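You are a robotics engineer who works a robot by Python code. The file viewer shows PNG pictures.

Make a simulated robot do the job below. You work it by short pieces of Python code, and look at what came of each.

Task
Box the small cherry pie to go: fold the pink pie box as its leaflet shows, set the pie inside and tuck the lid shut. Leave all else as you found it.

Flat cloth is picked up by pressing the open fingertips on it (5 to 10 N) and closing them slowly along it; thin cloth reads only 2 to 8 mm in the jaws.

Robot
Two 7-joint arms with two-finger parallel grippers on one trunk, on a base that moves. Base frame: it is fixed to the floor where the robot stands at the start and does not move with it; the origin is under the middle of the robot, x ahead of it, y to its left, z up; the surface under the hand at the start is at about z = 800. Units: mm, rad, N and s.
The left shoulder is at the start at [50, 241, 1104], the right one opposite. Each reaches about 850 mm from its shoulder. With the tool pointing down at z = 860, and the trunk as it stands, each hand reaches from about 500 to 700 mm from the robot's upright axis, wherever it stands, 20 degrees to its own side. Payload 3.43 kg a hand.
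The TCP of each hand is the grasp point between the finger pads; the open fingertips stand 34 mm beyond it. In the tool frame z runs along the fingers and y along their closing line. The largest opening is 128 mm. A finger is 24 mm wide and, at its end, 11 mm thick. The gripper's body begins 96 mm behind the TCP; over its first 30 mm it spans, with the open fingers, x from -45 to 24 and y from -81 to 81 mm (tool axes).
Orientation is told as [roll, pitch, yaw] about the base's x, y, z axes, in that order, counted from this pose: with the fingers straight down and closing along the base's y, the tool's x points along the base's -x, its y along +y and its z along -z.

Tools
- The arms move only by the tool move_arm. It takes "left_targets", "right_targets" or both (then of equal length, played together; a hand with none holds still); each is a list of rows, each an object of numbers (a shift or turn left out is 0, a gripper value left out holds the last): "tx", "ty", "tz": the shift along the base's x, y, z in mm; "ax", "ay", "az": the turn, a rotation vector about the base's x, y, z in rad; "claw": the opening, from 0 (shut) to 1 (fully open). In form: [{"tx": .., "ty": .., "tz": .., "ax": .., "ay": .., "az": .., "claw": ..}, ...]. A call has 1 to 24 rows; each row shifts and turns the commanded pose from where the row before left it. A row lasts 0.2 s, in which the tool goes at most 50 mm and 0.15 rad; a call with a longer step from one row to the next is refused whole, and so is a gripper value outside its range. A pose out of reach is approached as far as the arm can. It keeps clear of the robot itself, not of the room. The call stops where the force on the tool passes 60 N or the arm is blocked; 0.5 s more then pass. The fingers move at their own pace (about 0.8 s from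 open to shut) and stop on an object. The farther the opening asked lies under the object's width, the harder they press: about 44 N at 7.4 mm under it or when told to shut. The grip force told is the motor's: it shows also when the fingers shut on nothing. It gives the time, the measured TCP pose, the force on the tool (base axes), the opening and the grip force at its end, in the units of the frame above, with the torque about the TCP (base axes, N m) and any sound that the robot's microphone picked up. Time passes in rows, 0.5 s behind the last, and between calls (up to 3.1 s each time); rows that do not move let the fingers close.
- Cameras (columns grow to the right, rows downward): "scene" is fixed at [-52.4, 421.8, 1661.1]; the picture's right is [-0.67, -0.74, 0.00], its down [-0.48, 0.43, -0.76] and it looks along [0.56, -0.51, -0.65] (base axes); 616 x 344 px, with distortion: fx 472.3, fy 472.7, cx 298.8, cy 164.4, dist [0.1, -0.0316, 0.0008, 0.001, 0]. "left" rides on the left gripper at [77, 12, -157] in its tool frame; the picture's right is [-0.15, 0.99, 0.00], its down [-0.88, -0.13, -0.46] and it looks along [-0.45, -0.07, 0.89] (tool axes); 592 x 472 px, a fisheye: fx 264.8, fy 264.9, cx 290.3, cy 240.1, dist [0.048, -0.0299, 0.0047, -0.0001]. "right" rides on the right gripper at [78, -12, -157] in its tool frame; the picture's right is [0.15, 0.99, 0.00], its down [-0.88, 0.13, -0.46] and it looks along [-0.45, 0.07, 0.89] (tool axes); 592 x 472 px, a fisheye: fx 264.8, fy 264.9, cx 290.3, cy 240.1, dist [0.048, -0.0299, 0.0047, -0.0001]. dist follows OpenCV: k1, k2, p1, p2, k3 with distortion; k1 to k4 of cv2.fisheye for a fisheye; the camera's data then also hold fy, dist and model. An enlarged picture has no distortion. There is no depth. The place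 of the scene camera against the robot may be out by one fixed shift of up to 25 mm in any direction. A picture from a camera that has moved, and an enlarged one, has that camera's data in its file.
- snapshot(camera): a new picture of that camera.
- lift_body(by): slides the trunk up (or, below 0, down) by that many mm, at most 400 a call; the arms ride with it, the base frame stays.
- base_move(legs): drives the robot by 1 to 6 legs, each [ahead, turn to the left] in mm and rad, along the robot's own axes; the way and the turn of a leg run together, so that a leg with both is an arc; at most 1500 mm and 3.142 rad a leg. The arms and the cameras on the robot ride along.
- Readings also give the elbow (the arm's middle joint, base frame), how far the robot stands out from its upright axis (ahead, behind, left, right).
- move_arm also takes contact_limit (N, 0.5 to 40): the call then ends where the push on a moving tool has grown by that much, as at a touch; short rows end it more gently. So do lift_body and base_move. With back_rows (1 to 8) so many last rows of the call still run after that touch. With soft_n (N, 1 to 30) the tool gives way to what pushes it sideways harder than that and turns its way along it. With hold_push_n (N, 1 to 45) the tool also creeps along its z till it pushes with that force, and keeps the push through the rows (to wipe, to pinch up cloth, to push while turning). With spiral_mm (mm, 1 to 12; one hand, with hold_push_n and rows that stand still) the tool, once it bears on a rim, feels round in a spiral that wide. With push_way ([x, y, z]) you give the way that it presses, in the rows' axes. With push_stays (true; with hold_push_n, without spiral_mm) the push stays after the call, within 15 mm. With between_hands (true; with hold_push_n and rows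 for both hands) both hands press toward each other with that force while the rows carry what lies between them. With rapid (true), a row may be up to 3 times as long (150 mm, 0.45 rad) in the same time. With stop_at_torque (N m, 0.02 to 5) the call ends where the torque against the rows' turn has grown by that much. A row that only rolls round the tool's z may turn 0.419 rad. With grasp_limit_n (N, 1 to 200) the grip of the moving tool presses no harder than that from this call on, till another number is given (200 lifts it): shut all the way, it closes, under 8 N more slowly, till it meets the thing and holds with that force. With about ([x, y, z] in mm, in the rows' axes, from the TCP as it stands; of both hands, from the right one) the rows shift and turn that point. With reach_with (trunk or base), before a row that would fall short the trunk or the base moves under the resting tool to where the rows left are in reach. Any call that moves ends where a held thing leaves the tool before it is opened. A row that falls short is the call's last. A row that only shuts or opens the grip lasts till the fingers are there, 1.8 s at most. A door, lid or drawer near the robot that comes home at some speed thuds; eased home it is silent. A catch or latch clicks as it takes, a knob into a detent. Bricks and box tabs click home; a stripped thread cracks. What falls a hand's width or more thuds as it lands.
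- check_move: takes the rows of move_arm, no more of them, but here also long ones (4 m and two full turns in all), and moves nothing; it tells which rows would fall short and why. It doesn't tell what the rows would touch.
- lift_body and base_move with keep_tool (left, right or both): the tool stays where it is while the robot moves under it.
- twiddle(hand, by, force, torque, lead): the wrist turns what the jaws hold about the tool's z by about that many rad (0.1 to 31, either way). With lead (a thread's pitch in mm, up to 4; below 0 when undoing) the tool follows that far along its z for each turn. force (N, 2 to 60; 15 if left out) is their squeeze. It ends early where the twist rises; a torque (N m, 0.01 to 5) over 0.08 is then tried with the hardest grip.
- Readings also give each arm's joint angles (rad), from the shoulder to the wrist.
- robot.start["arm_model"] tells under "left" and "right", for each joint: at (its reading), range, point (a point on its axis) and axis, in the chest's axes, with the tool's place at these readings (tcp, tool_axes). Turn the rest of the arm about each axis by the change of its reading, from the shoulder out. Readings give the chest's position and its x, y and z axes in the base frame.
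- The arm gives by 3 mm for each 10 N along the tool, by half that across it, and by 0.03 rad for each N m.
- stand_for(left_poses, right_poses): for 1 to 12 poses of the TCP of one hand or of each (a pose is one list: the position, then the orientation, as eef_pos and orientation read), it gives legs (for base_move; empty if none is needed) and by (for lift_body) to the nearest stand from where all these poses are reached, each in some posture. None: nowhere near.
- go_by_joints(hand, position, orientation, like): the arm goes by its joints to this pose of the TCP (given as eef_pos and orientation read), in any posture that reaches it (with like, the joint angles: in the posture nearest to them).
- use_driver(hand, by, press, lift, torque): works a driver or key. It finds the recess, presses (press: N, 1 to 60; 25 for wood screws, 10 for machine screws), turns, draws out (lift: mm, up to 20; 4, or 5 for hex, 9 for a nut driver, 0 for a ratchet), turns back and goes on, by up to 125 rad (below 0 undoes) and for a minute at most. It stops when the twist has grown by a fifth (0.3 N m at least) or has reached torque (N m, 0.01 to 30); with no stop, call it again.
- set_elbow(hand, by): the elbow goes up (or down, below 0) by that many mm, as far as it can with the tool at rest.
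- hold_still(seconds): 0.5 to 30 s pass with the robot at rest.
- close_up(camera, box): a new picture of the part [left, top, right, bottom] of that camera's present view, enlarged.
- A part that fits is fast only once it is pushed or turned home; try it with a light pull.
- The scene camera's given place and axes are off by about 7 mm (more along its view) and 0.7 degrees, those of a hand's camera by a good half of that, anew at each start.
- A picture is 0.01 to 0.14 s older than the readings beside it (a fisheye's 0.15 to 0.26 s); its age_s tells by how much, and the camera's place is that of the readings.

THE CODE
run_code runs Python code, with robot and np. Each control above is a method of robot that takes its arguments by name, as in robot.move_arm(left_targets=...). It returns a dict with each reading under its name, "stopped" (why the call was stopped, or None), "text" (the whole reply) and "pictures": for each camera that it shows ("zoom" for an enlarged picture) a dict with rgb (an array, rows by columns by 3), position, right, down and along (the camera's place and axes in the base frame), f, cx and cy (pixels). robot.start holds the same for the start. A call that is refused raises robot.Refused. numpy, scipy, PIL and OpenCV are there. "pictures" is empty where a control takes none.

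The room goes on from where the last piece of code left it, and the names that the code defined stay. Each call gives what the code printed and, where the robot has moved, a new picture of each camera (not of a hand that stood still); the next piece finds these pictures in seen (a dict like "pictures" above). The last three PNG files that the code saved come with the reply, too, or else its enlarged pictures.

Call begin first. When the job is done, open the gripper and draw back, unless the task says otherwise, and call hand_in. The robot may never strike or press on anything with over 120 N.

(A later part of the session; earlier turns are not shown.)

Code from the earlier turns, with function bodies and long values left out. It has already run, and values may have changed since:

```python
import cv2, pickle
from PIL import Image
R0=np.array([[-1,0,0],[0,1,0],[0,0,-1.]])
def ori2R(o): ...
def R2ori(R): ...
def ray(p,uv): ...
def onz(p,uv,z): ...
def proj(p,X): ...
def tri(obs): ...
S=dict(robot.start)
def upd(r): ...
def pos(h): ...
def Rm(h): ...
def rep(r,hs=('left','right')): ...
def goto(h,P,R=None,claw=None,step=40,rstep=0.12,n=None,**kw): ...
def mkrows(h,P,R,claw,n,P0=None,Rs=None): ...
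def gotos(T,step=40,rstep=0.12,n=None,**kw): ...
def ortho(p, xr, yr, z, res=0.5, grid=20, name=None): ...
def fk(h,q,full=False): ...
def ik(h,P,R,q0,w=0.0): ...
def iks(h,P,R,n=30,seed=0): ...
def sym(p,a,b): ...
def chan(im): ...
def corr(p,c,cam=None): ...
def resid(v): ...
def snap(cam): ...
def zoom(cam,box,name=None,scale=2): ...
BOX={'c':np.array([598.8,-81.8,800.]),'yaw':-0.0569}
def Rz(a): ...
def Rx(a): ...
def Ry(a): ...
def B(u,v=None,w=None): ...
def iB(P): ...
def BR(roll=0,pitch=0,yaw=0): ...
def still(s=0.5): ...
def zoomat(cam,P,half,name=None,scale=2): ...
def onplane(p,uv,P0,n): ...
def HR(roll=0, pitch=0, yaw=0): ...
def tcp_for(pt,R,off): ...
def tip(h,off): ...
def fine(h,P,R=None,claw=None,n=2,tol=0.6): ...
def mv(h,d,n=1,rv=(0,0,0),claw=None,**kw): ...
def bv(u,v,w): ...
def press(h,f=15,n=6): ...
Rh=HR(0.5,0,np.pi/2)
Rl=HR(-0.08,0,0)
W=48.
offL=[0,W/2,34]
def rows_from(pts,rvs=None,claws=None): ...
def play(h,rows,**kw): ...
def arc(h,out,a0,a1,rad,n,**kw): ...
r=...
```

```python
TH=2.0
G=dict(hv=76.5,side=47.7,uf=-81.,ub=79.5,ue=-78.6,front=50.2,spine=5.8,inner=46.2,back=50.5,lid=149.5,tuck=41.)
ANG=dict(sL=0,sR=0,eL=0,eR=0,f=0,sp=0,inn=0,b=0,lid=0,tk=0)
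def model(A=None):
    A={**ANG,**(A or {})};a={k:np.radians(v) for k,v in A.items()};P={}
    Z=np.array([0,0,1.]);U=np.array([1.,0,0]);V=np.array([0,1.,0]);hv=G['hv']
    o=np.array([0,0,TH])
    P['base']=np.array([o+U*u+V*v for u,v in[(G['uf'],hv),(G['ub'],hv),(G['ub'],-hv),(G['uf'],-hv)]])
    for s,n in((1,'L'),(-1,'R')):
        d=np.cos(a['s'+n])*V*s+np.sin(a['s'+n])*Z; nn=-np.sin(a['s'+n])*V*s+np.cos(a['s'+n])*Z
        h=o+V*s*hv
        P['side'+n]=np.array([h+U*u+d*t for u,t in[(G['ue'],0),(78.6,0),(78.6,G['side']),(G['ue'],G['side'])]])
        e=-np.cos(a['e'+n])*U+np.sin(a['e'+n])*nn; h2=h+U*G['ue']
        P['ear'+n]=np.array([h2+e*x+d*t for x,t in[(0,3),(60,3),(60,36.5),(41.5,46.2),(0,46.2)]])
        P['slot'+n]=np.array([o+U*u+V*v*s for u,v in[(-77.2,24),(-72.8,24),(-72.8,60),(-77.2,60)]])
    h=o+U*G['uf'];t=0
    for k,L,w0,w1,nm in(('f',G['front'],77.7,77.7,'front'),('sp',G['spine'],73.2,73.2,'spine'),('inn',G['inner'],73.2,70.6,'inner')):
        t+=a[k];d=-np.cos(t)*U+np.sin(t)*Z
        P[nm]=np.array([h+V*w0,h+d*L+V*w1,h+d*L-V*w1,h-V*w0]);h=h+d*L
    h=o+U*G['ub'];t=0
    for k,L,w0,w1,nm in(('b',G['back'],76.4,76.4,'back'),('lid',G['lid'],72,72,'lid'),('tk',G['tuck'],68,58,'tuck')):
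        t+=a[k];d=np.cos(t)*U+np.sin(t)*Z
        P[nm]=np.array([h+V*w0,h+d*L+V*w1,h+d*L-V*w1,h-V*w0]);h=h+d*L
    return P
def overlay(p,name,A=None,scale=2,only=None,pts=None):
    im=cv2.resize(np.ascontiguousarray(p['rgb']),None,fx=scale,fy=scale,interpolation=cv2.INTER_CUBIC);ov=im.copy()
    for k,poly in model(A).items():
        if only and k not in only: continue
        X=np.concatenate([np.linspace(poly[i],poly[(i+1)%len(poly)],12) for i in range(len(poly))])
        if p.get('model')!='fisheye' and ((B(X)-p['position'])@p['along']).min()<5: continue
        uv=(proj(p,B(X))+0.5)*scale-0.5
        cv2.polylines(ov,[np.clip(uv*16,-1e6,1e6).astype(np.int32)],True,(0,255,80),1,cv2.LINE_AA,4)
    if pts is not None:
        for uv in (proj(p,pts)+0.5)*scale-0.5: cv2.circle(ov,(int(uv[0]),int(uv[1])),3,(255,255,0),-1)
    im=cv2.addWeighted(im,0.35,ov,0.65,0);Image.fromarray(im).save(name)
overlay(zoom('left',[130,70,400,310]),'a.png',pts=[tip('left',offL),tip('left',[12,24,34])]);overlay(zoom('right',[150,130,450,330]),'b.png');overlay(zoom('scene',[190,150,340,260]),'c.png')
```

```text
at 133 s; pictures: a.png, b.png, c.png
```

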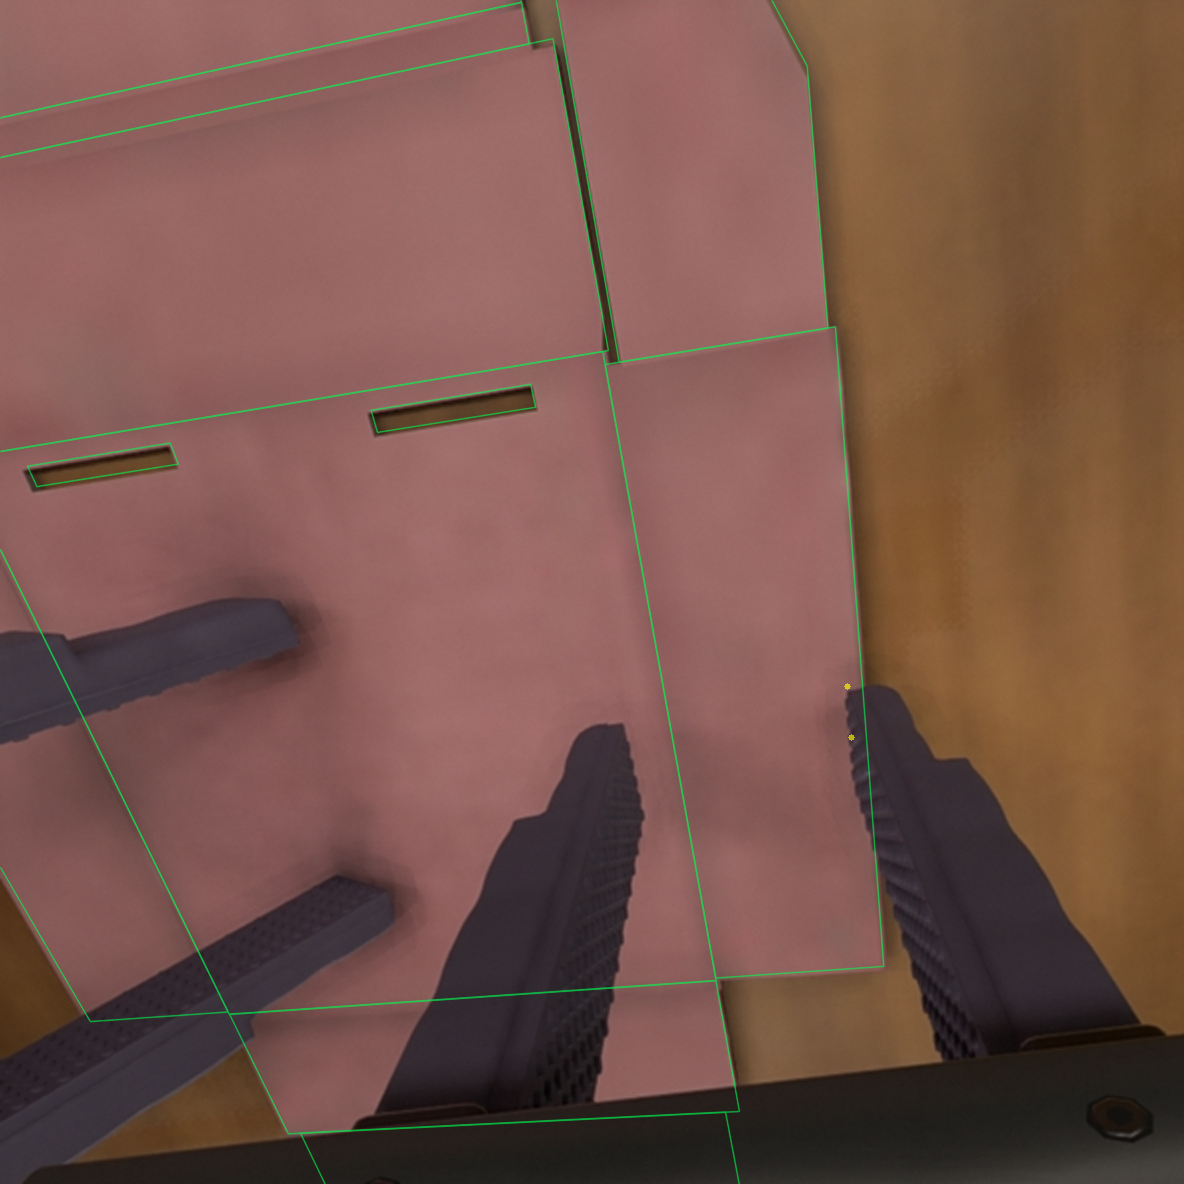

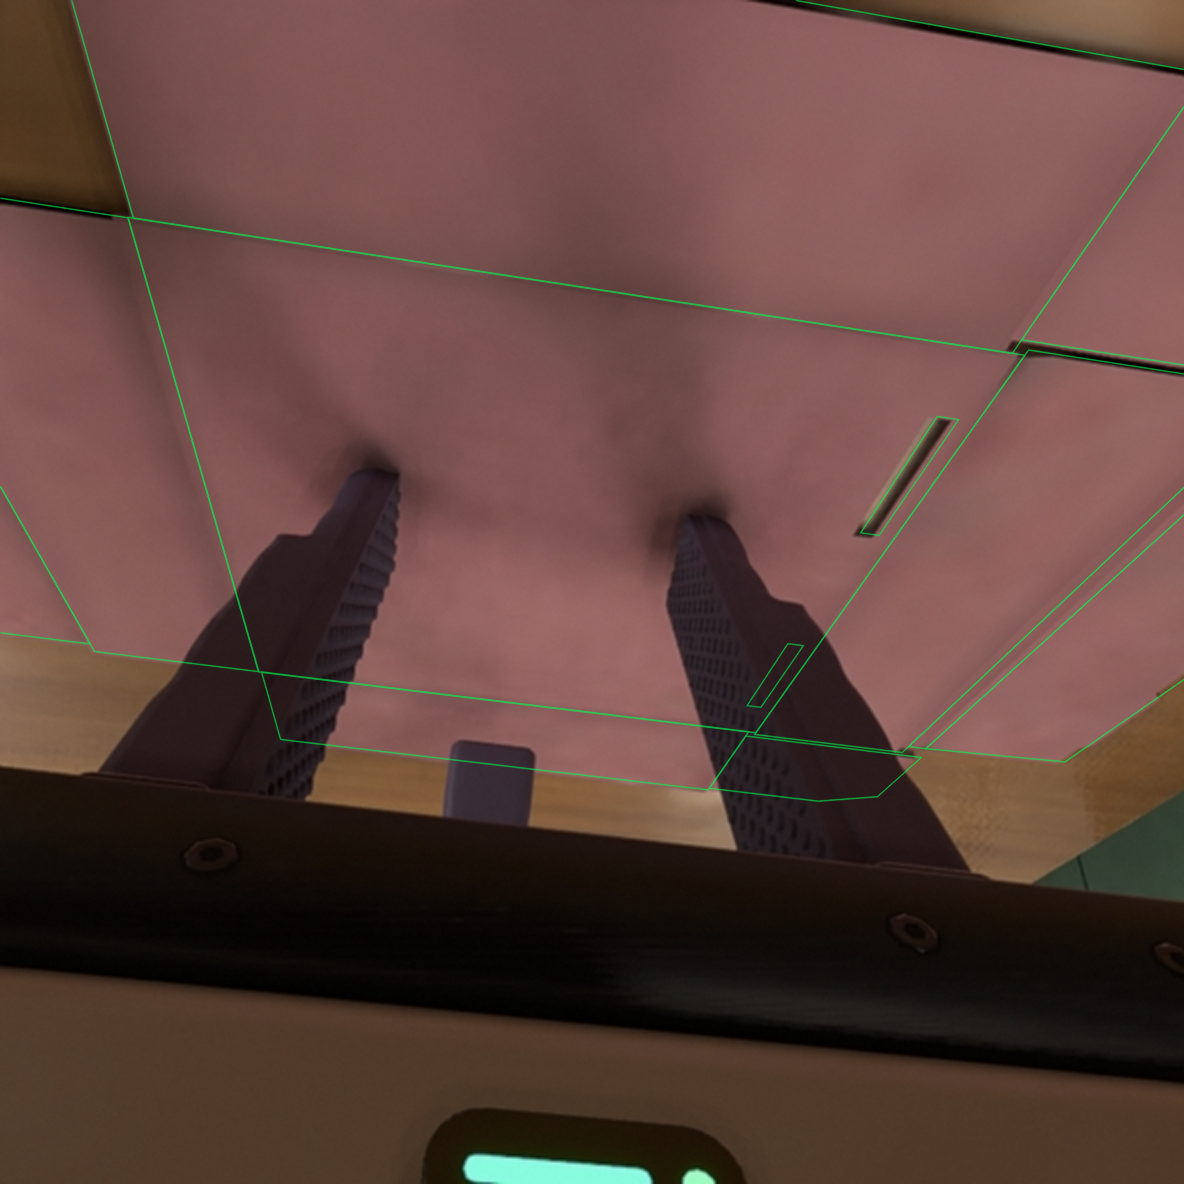

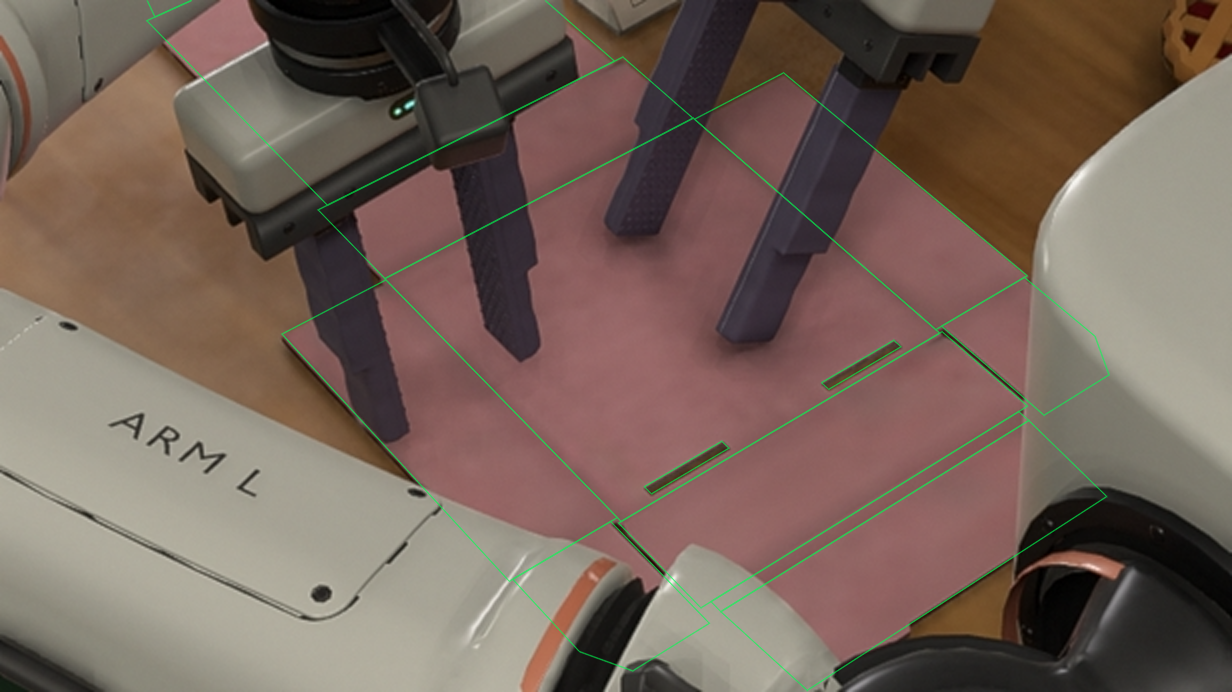

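```python
def st(h,off):
    print(h[0],iB(tip(h,off)).round(1),'F',(np.array(S[h+'_ft_force'])@Rz(BOX['yaw'])).round(1),'T',S[h+'_ft_torque'],'w',S[h+'_gripper_width'],'g',S[h+'_grasp_force'],'|',(S['stopped'] or '')[:40], ' '.join(l for l in S['text'].split('\n') if 'reach' in l or 'sound' in l or 'click' in l or 'thud' in l))
r=press('right',25);st('right',[12,0,34])
W=70.;offL=[0,W/2,34];Rl=HR(-0.05,0,0)
r=goto('left',tcp_for(B(0,133,20),Rl,offL),Rl,W/128);r=still()
r=goto('left',tcp_for(B(0,133,5),Rl,offL),Rl,W/128);r=still();st('left',offL)
r=mv('left',[0,0,-8],16,contact_limit=2.5);st('left',offL)
r=still();st('left',offL)
for i in range(7):
    r=mv('left',bv(0,-1.5,0),2);r=still();st('left',offL)
    if (np.array(S['left_ft_force'])@Rz(BOX['yaw']))[1]>7:break
st('right',[12,0,34])
z=zoomat('left',tip('left',offL),40,'a.png')
```

```text
r [ -1.2 -21.9   2.2] F [-3.9 -5.5 24.9] T [-0.02, 0.35, 0.05] w 64.4 g 0.1 |  
l [  0.4 133.    5.2] F [-0.1 -0.2  0.1] T [0.01, -0.02, -0.02] w 70.1 g 0.0 |  
l [  0.4 134.   -0. ] F [0.5 0.  0.6] T [0.05, 0.01, 0.04] w 70.1 g 0.1 | stopped in row 11 (left hand): the force 
l [  0.4 134.   -0. ] F [-0.6 -0.5  0.6] T [0.07, 0.05, 0.0] w 70.1 g 0.0 |  
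l [  0.4 130.7  -0.3] F [-0.1 -0.1 -0.2] T [-0.01, -0.02, 0.0] w 70.1 g 0.0 |  
l [  0.8 130.1   0.2] F [0.3 0.7 0.4] T [-0.03, 0.04, 0.0] w 70.1 g 0.1 |  
l [  0.2 129.5   1.6] F [ 0.4  0.2 -0.9] T [-0.02, -0.01, 0.01] w 70.1 g 0.0 |  
l [  1.1 128.1   0.3] F [-0.3  0.6  0.5] T [0.02, -0.02, -0.02] w 70.1 g 0.0 |  
l [  1.5 126.9   1.1] F [-0.   0.1  0.3] T [-0.02, -0.03, -0.01] w 70.1 g 0.1 |  
l [  1.5 125.    1.4] F [0.2 2.9 0.8] T [0.1, -0.02, -0.01] w 70.3 g 1.5 |  
l [  1.5 124.9   1.4] F [-0.6  4.3 -0.9] T [0.16, 0.04, -0.01] w 70.6 g 1.8 |  
r [ -1.  -21.6   2.2] F [-3.1 -4.9 24.2] T [0.01, 0.34, 0.1] w 64.4 g 0.1 |
at 148 s; pictures: scene, left, a.png
```

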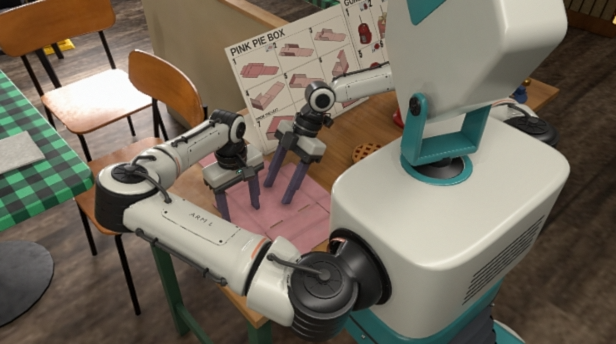

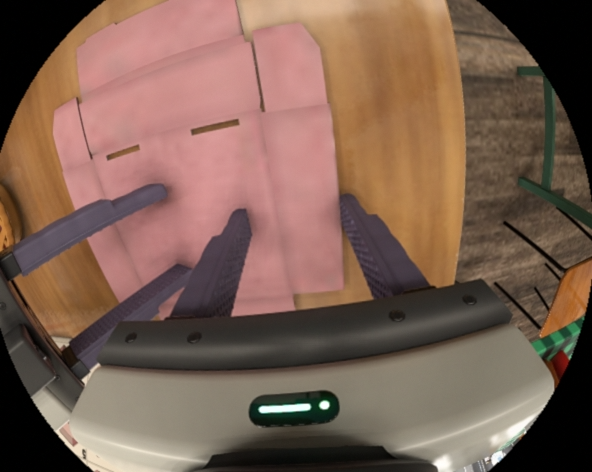

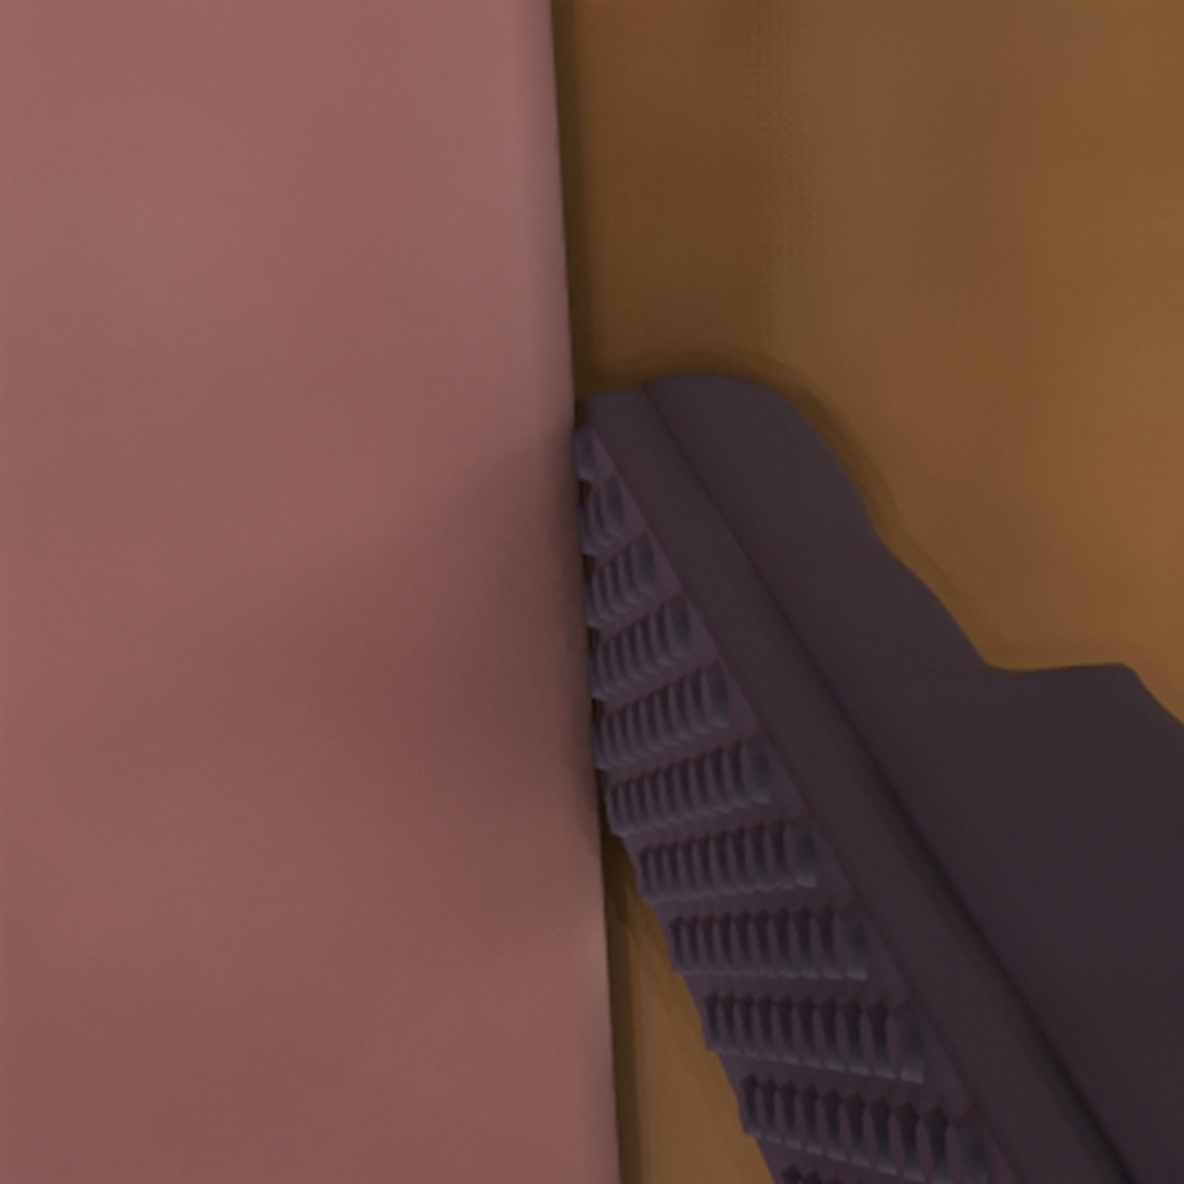

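```python
def Fb(h): return np.array(S[h+'_ft_force'])@Rz(BOX['yaw'])
for i in range(5):
    r=mv('left',bv(0,-1.0,0),2);r=still();st('left',offL)
    if Fb('left')[1]>8.5:break
st('right',[12,0,34])
for i in range(4):
    r=mv('left',bv(0,-0.1*i,2),2);r=still();st('left',offL)
    if Fb('left')[1]<1.5:break
st('right',[12,0,34])
overlay(zoom('left',[130,70,400,310]),'a.png')
```

```text
l [  0.1 125.6   0.8] F [0.9 5.5 0. ] T [0.19, -0.01, -0.03] w 70.6 g 2.8 |  
l [ -0.  125.5   0.7] F [0.2 7.3 0.2] T [0.23, -0.04, -0.02] w 70.7 g 3.5 |  
l [  0.1 125.4   0.6] F [-0.1  8.  -0.1] T [0.29, -0.03, -0.01] w 70.7 g 3.7 |  
l [  1.7 125.1  -0.5] F [-1.3  9.5  1.8] T [0.31, -0.01, 0.03] w 70.8 g 4.6 |  
r [ -0.9 -21.6   2.2] F [-3.6 -6.1 24.3] T [-0.01, 0.36, 0.03] w 64.4 g 0.1 |  
l [  1.5 124.8   2.3] F [ 0.2  9.2 -0.4] T [0.35, -0.01, -0.04] w 71.2 g 5.4 |  
l [  0.4 124.1   4.1] F [-0.   9.1 -0.1] T [0.24, -0.03, -0.06] w 71.2 g 4.5 |  
l [  1.  124.5   6.8] F [-0.2  9.5 -0.4] T [0.27, -0.02, -0.02] w 71.2 g 4.7 |  
l [  1.  124.7   6.6] F [ 0.9  9.2 -1.2] T [0.28, -0.07, 0.02] w 71.2 g 4.7 |  
r [ -0.8 -21.6   2.2] F [-3.5 -4.8 23.8] T [0.0, 0.33, 0.05] w 64.4 g 0.1 |
at 157 s; pictures: scene, left, a.png
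```

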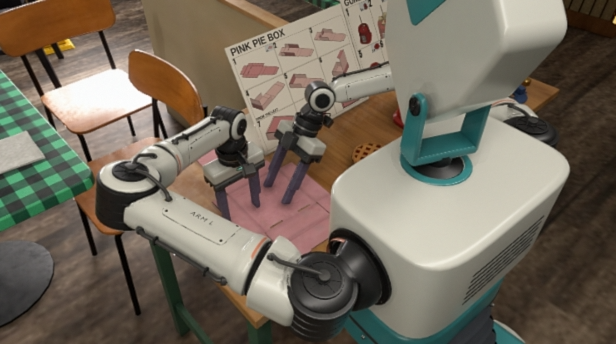

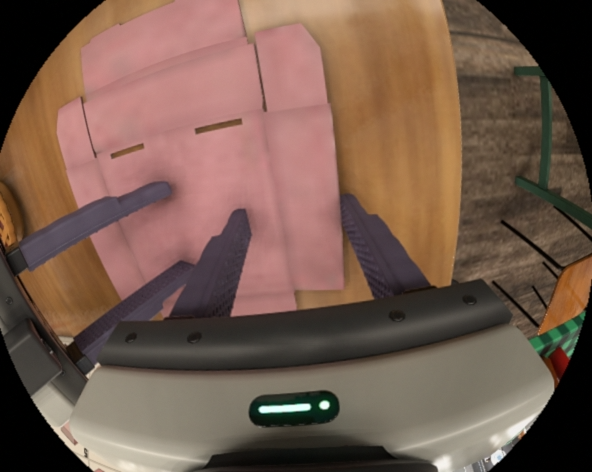

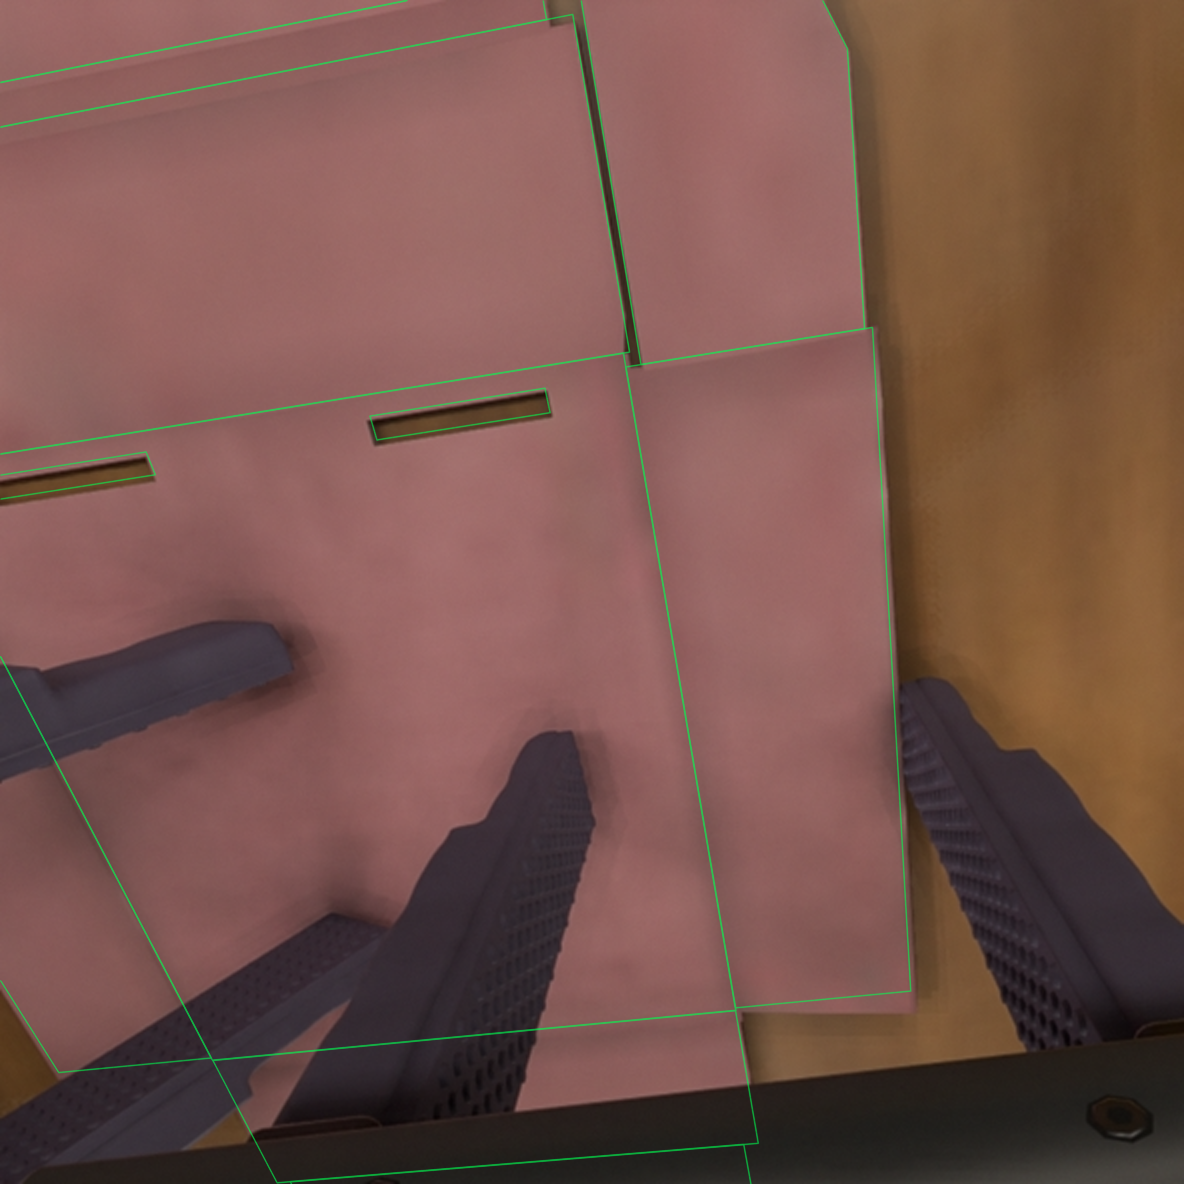

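```python
path=[(40.1,8),(39,14),(37,20),(34.5,26),(31,31),(27,35)]
for i in range(1,len(path)):
    r=mv('left',bv(0,path[i][0]-path[i-1][0],path[i][1]-path[i-1][1]),3);r=still();st('left',offL)
st('right',[12,0,34])
overlay(zoom('left',[130,70,400,310]),'a.png',dict(sL=52))
overlay(zoom('scene',[190,150,340,260]),'b.png',dict(sL=52))
```

```text
l [  1.5 122.7  14.6] F [-0.2 10.3 -0.6] T [0.32, -0.04, -0.02] w 71.2 g 4.9 |  
l [  1.2 116.   21. ] F [ 0.2  0.5 -0.7] T [-0.02, 0.01, 0.03] w 70.1 g 0.1 |  
l [  1.2 112.3  26.7] F [ 0.4  0.6 -0.2] T [0.0, -0.01, -0.03] w 70.1 g 0.0 |  
l [  1.4 109.9  30.4] F [ 0.7 -0.3 -0.9] T [0.0, 0.01, 0.01] w 70.1 g 0.1 |  
l [  1.1 105.8  35.1] F [0.3 0.5 0.3] T [-0.02, -0.01, 0.0] w 70.1 g 0.1 |  
r [ -0.8 -21.6   2.2] F [-1.2 -4.6 24.1] T [0.03, 0.36, 0.06] w 64.4 g 0.5 |
at 164 s; pictures: scene, left, a.png, b.png
```

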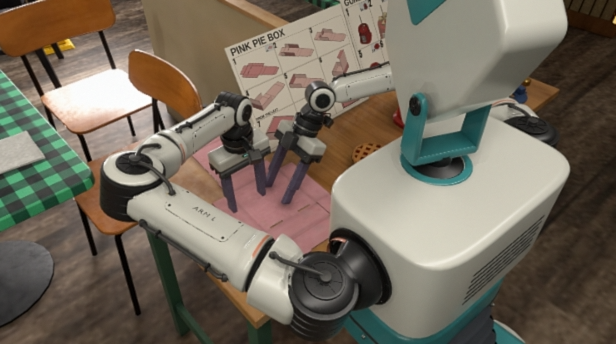

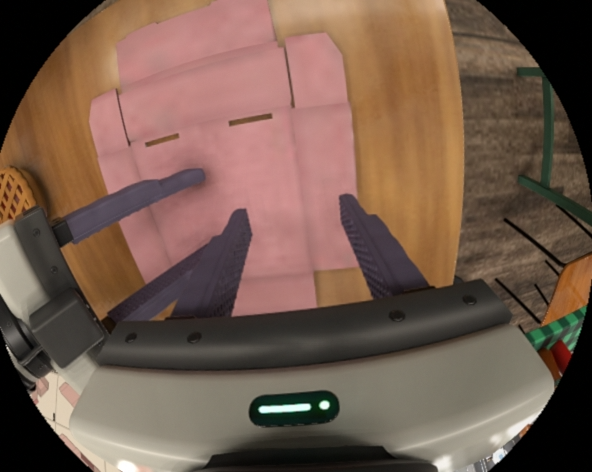

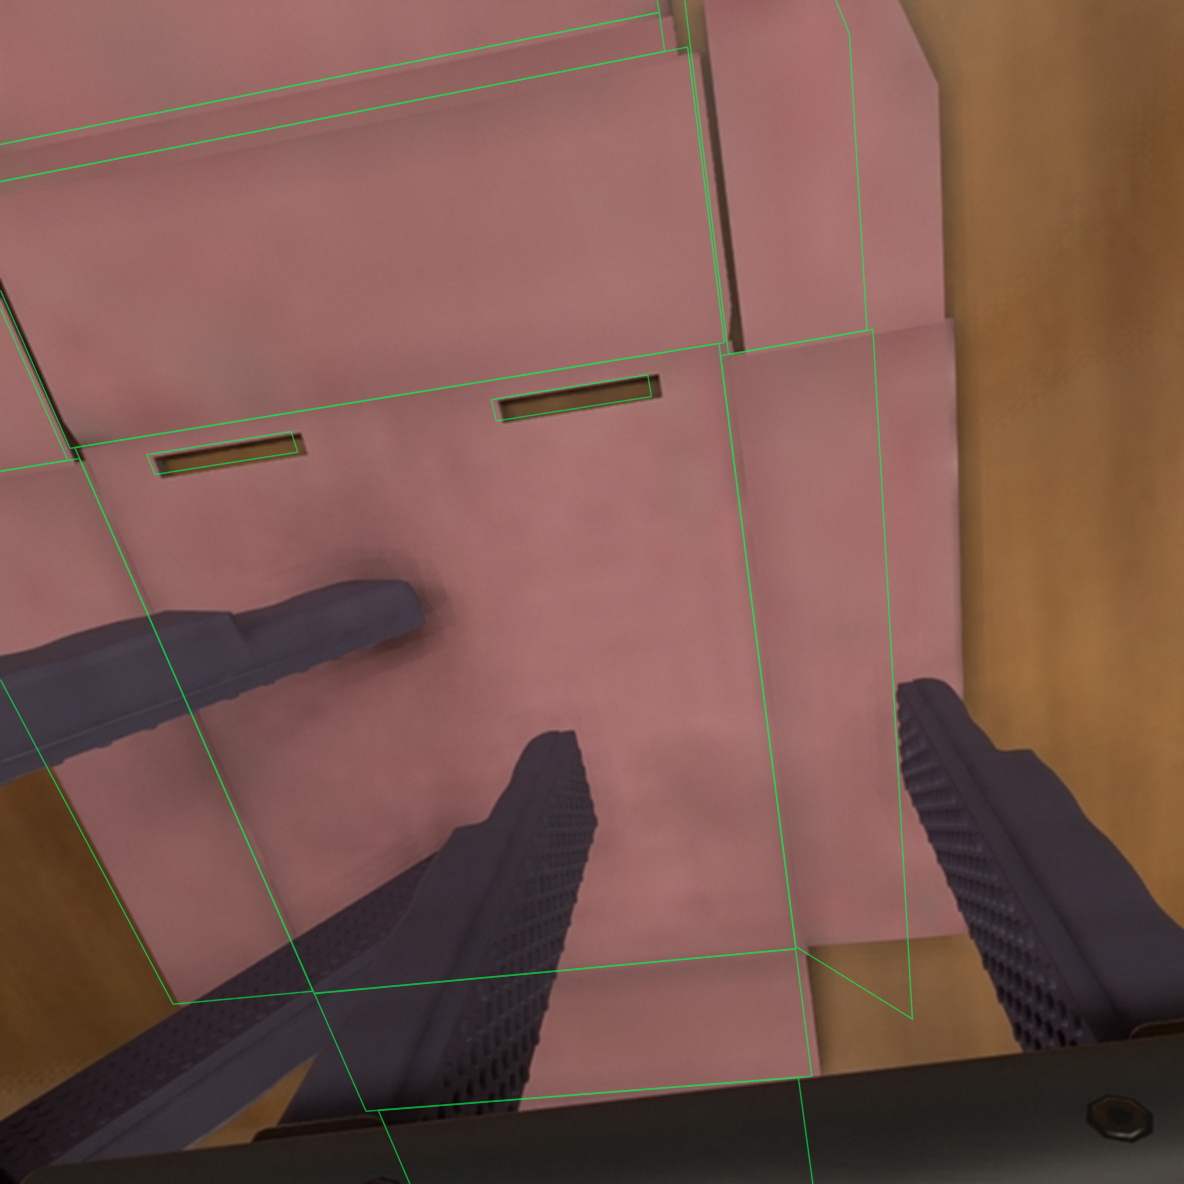

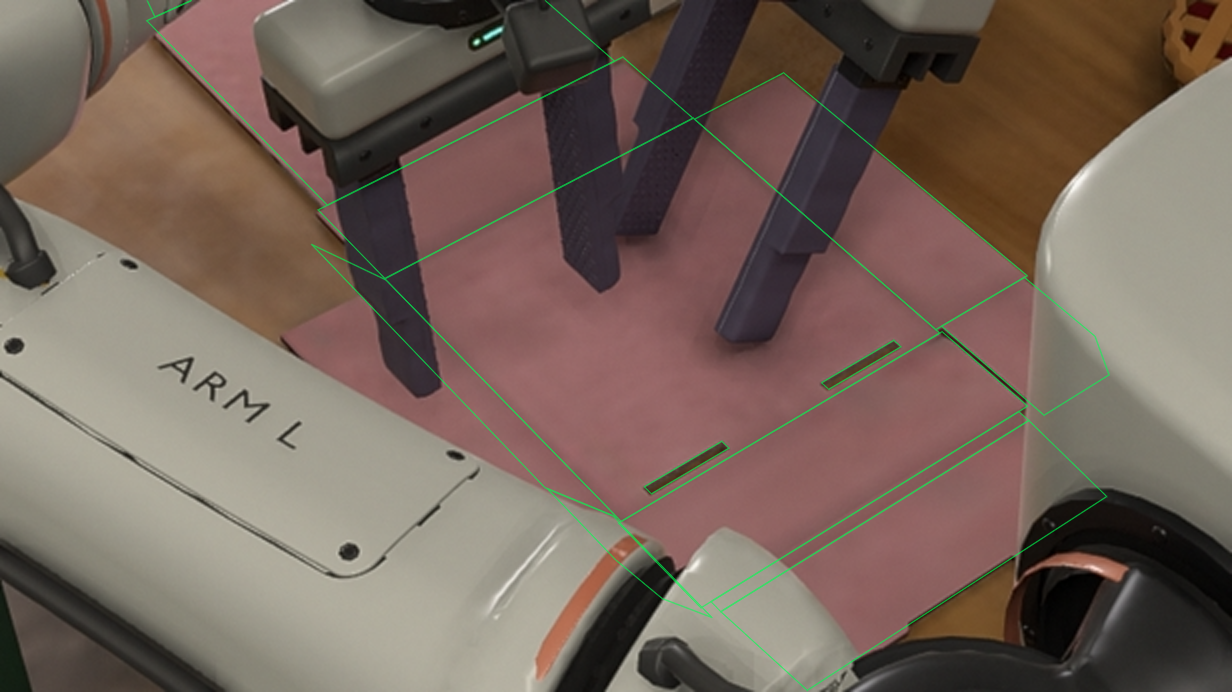

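```python
def engage(h,P,outdir,R,off,claw,fpush=17,clear=7):
    """P: point of the edge at table level (base frame)"""
    outdir=np.array(outdir,float)
    r=goto(h,tcp_for(P+outdir*clear+[0,0,25],R,off),R,claw);still()
    r=goto(h,tcp_for(P+outdir*clear+[0,0,5],R,off),R,claw);still()
    r=mv(h,[0,0,-8],16,contact_limit=2.5);st(h,off)
    r=mv(h,-outdir*(clear+6),int(clear+6),contact_limit=4);st(h,off)
    r=mv(h,[0,0,-0.7],1)
    for i in range(12):
        still();f=np.array(S[h+'_ft_force'])@outdir
        if f>fpush-1: break
        mv(h,-outdir*min(3,(fpush-f)/1.4),2)
    st(h,off)
r=press('right',35);st('right',[12,0,34])
r=goto('left',tcp_for(B(0,133,40),Rl,offL),Rl)
engage('left',B(0,124.2,0),bv(0,1,0),Rl,offL,W/128)
st('right',[12,0,34])
for a in range(0,50,10):
    r=arc('left',bv(0,1,0),a,a+10,48,4);st('left',offL)
    if Fb('left')[1]<2: break
st('right',[12,0,34])
overlay(zoom('left',[130,70,400,310]),'a.png',dict(sL=45))
overlay(zoom('scene',[190,150,340,260]),'b.png',dict(sL=45))
```

```text
r [ -0.7 -21.6   2. ] F [-4.  -6.2 34.6] T [0.0, 0.41, 0.06] w 64.4 g 0.3 |  
l [  0.  131.3   0.8] F [-0.7  0.2  0.3] T [0.0, 0.02, 0.01] w 70.1 g 0.1 | stopped in row 13 (left hand): the force 
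l [ -0.1 125.2   1.3] F [-0.1  2.2 -0.5] T [0.04, 0.01, 0.03] w 70.6 g 1.4 | stopped in row 9 (left hand): the force  
l [ -0.5 125.1   0.4] F [-0.1 16.   3.7] T [0.37, -0.01, -0.03] w 71.1 g 5.1 |  
r [  1.  -21.2   3.2] F [-3.9 -6.4 33.8] T [0.03, 0.48, 0.12] w 64.4 g 0.0 |  
l [  1.2 124.1   7.3] F [ 0.2 13.5 -1.1] T [0.48, -0.13, -0.04] w 71.6 g 7.2 |  
l [  0.  122.1  15.3] F [-1.  14.   0.3] T [0.51, -0.04, 0.01] w 71.6 g 7.2 |  
l [  0.6 117.9  24.9] F [-1.7 13.8  3.8] T [0.53, -0.01, -0.02] w 71.6 g 6.6 |  
l [  0.5 112.3  32.1] F [-0.5 11.7  4.2] T [0.55, 0.03, 0.0] w 71.3 g 5.1 |  
l [  0.4 104.2  40.2] F [0.5 9.4 6. ] T [0.48, -0.02, -0.04] w 70.8 g 4.5 |  
r [  1.1 -21.4   3.2] F [-3.1 -6.6 33.5] T [0.01, 0.5, 0.09] w 64.4 g 0.1 |
at 183 s; pictures: scene, left, a.png, b.png
```

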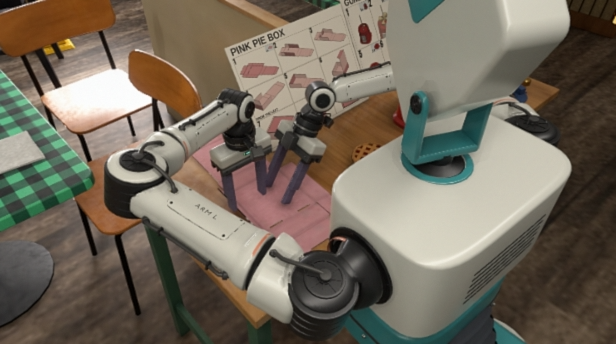

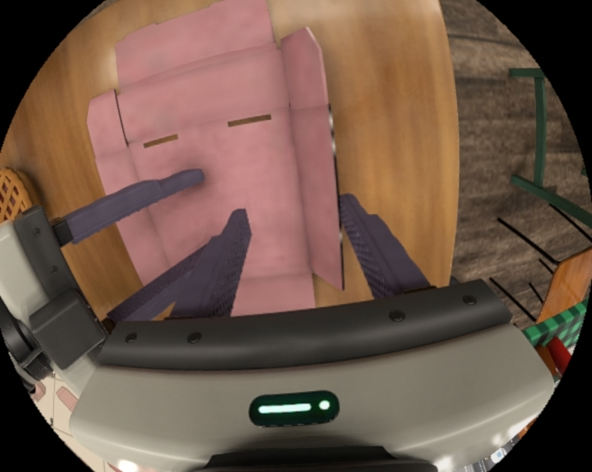

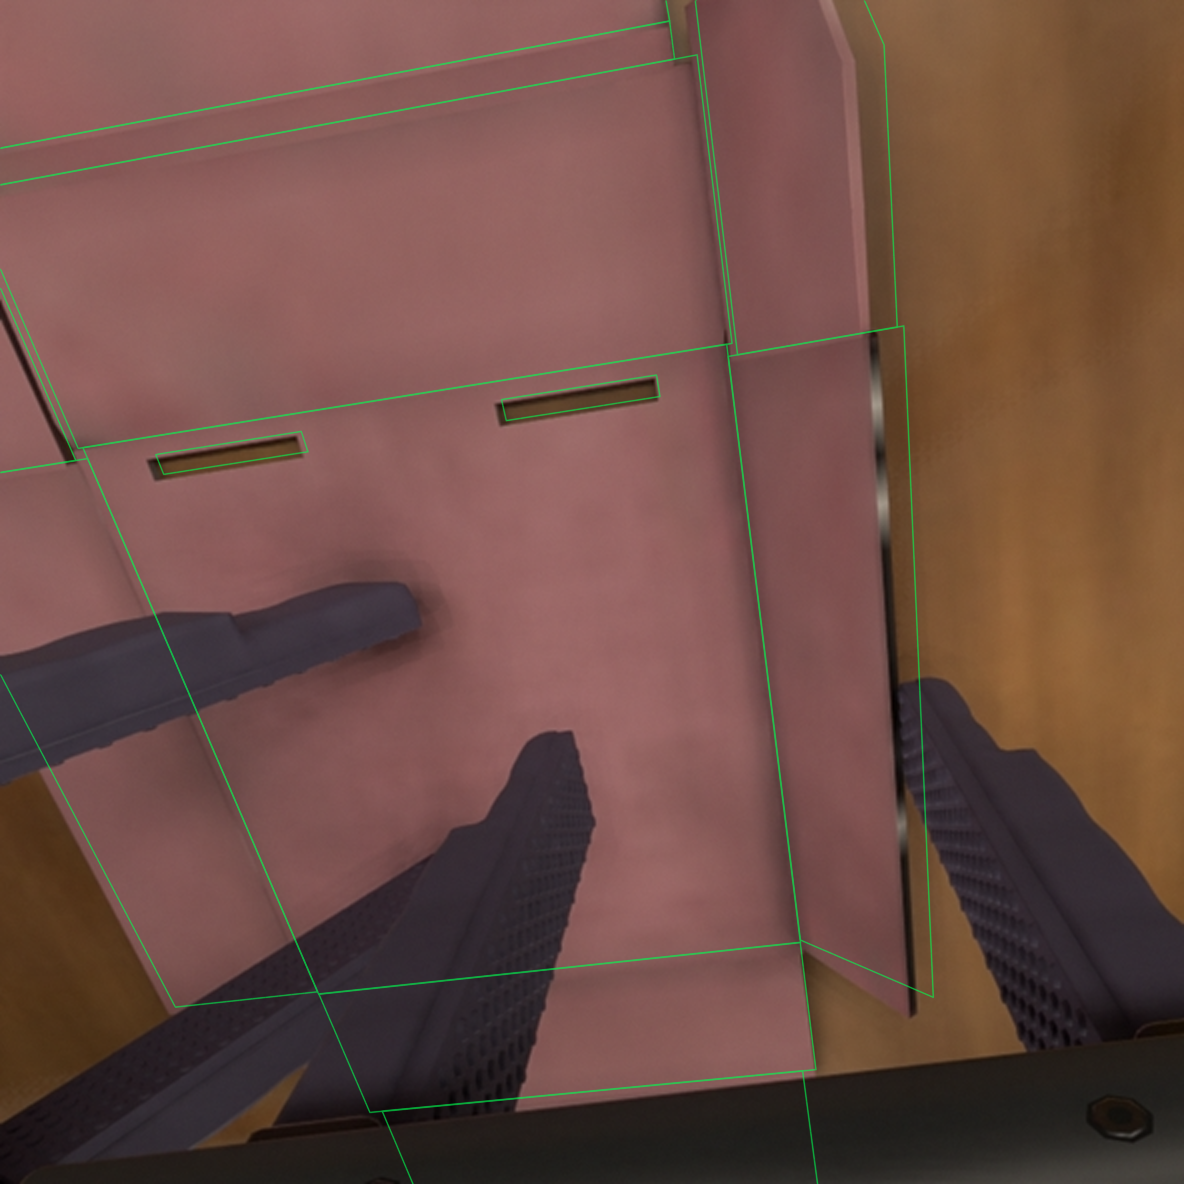

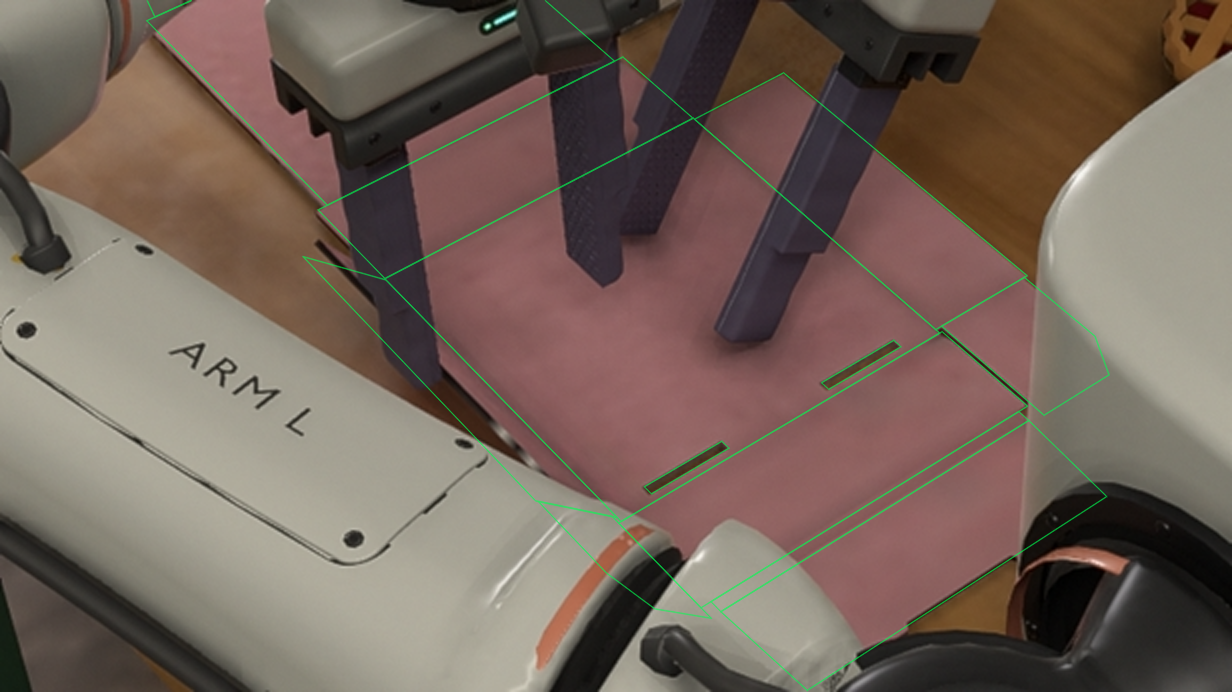

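```python
def padL(h): return [0,S[h+'_gripper_width']/2,34]
def padR(h): return [0,-S[h+'_gripper_width']/2,34]
for w in (60,50,40,30):
    r=mv('left',[0,0,0.3],2,claw=w/128);st('left',padL('left'))
for i in range(4):
    r=mv('left',bv(0,-4,-0.8),2);st('left',padL('left'))
    if iB(tip('left',padL('left')))[1]<65:break
still();st('left',padL('left'));st('right',[12,0,34])
overlay(zoom('left',[130,70,400,310]),'a.png',dict(sL=110))
r=mv('left',bv(0,28,0),6);still(2);st('left',padL('left'))
overlay(zoom('left',[130,70,400,310]),'b.png',dict(sL=90))
overlay(zoom('scene',[190,150,340,260]),'c.png',dict(sL=90))
```

```text
l [ 0.8 97.5 39.3] F [-0.5  4.1  1.4] T [0.13, -0.03, 0.03] w 60.3 g 2.6 |  
l [ 0.8 92.9 39.8] F [0.4 4.1 2.1] T [0.17, 0.0, -0.07] w 51.2 g 2.1 |  
l [ 0.8 86.9 39.7] F [0.2 3.4 3.1] T [0.13, 0.04, -0.04] w 40.2 g 1.9 |  
l [ 0.5 81.9 39.8] F [0.9 3.4 0.9] T [0.12, -0.04, -0.05] w 30.6 g 0.9 |  
l [ 0.8 77.3 38.9] F [0.9 4.2 2.5] T [0.17, -0.05, -0.05] w 30.9 g 1.6 |  
l [ 2.4 74.2 39.1] F [-0.3  3.5  3.6] T [0.14, -0.02, -0.03] w 30.9 g 1.4 |  
l [ 2.1 69.  37.6] F [-0.8  3.9  3.4] T [0.15, 0.01, -0.03] w 30.9 g 1.8 |  
l [ 1.3 65.1 36.4] F [0.2 3.1 2. ] T [0.18, 0.0, 0.01] w 30.9 g 1.1 |  
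l [ 1.2 64.8 36.3] F [1.  3.4 1. ] T [0.16, -0.02, -0.01] w 30.9 g 2.0 |  
r [  1.2 -21.3   3.1] F [-3.7 -6.  33.4] T [0.02, 0.52, 0.01] w 64.4 g 0.2 |  
l [ 0.2 91.6 35.2] F [ 0.5  0.7 -0.3] T [0.07, 0.02, -0.04] w 30.5 g 0.2 |
at 194 s; pictures: scene, left, a.png, b.png, c.png
```

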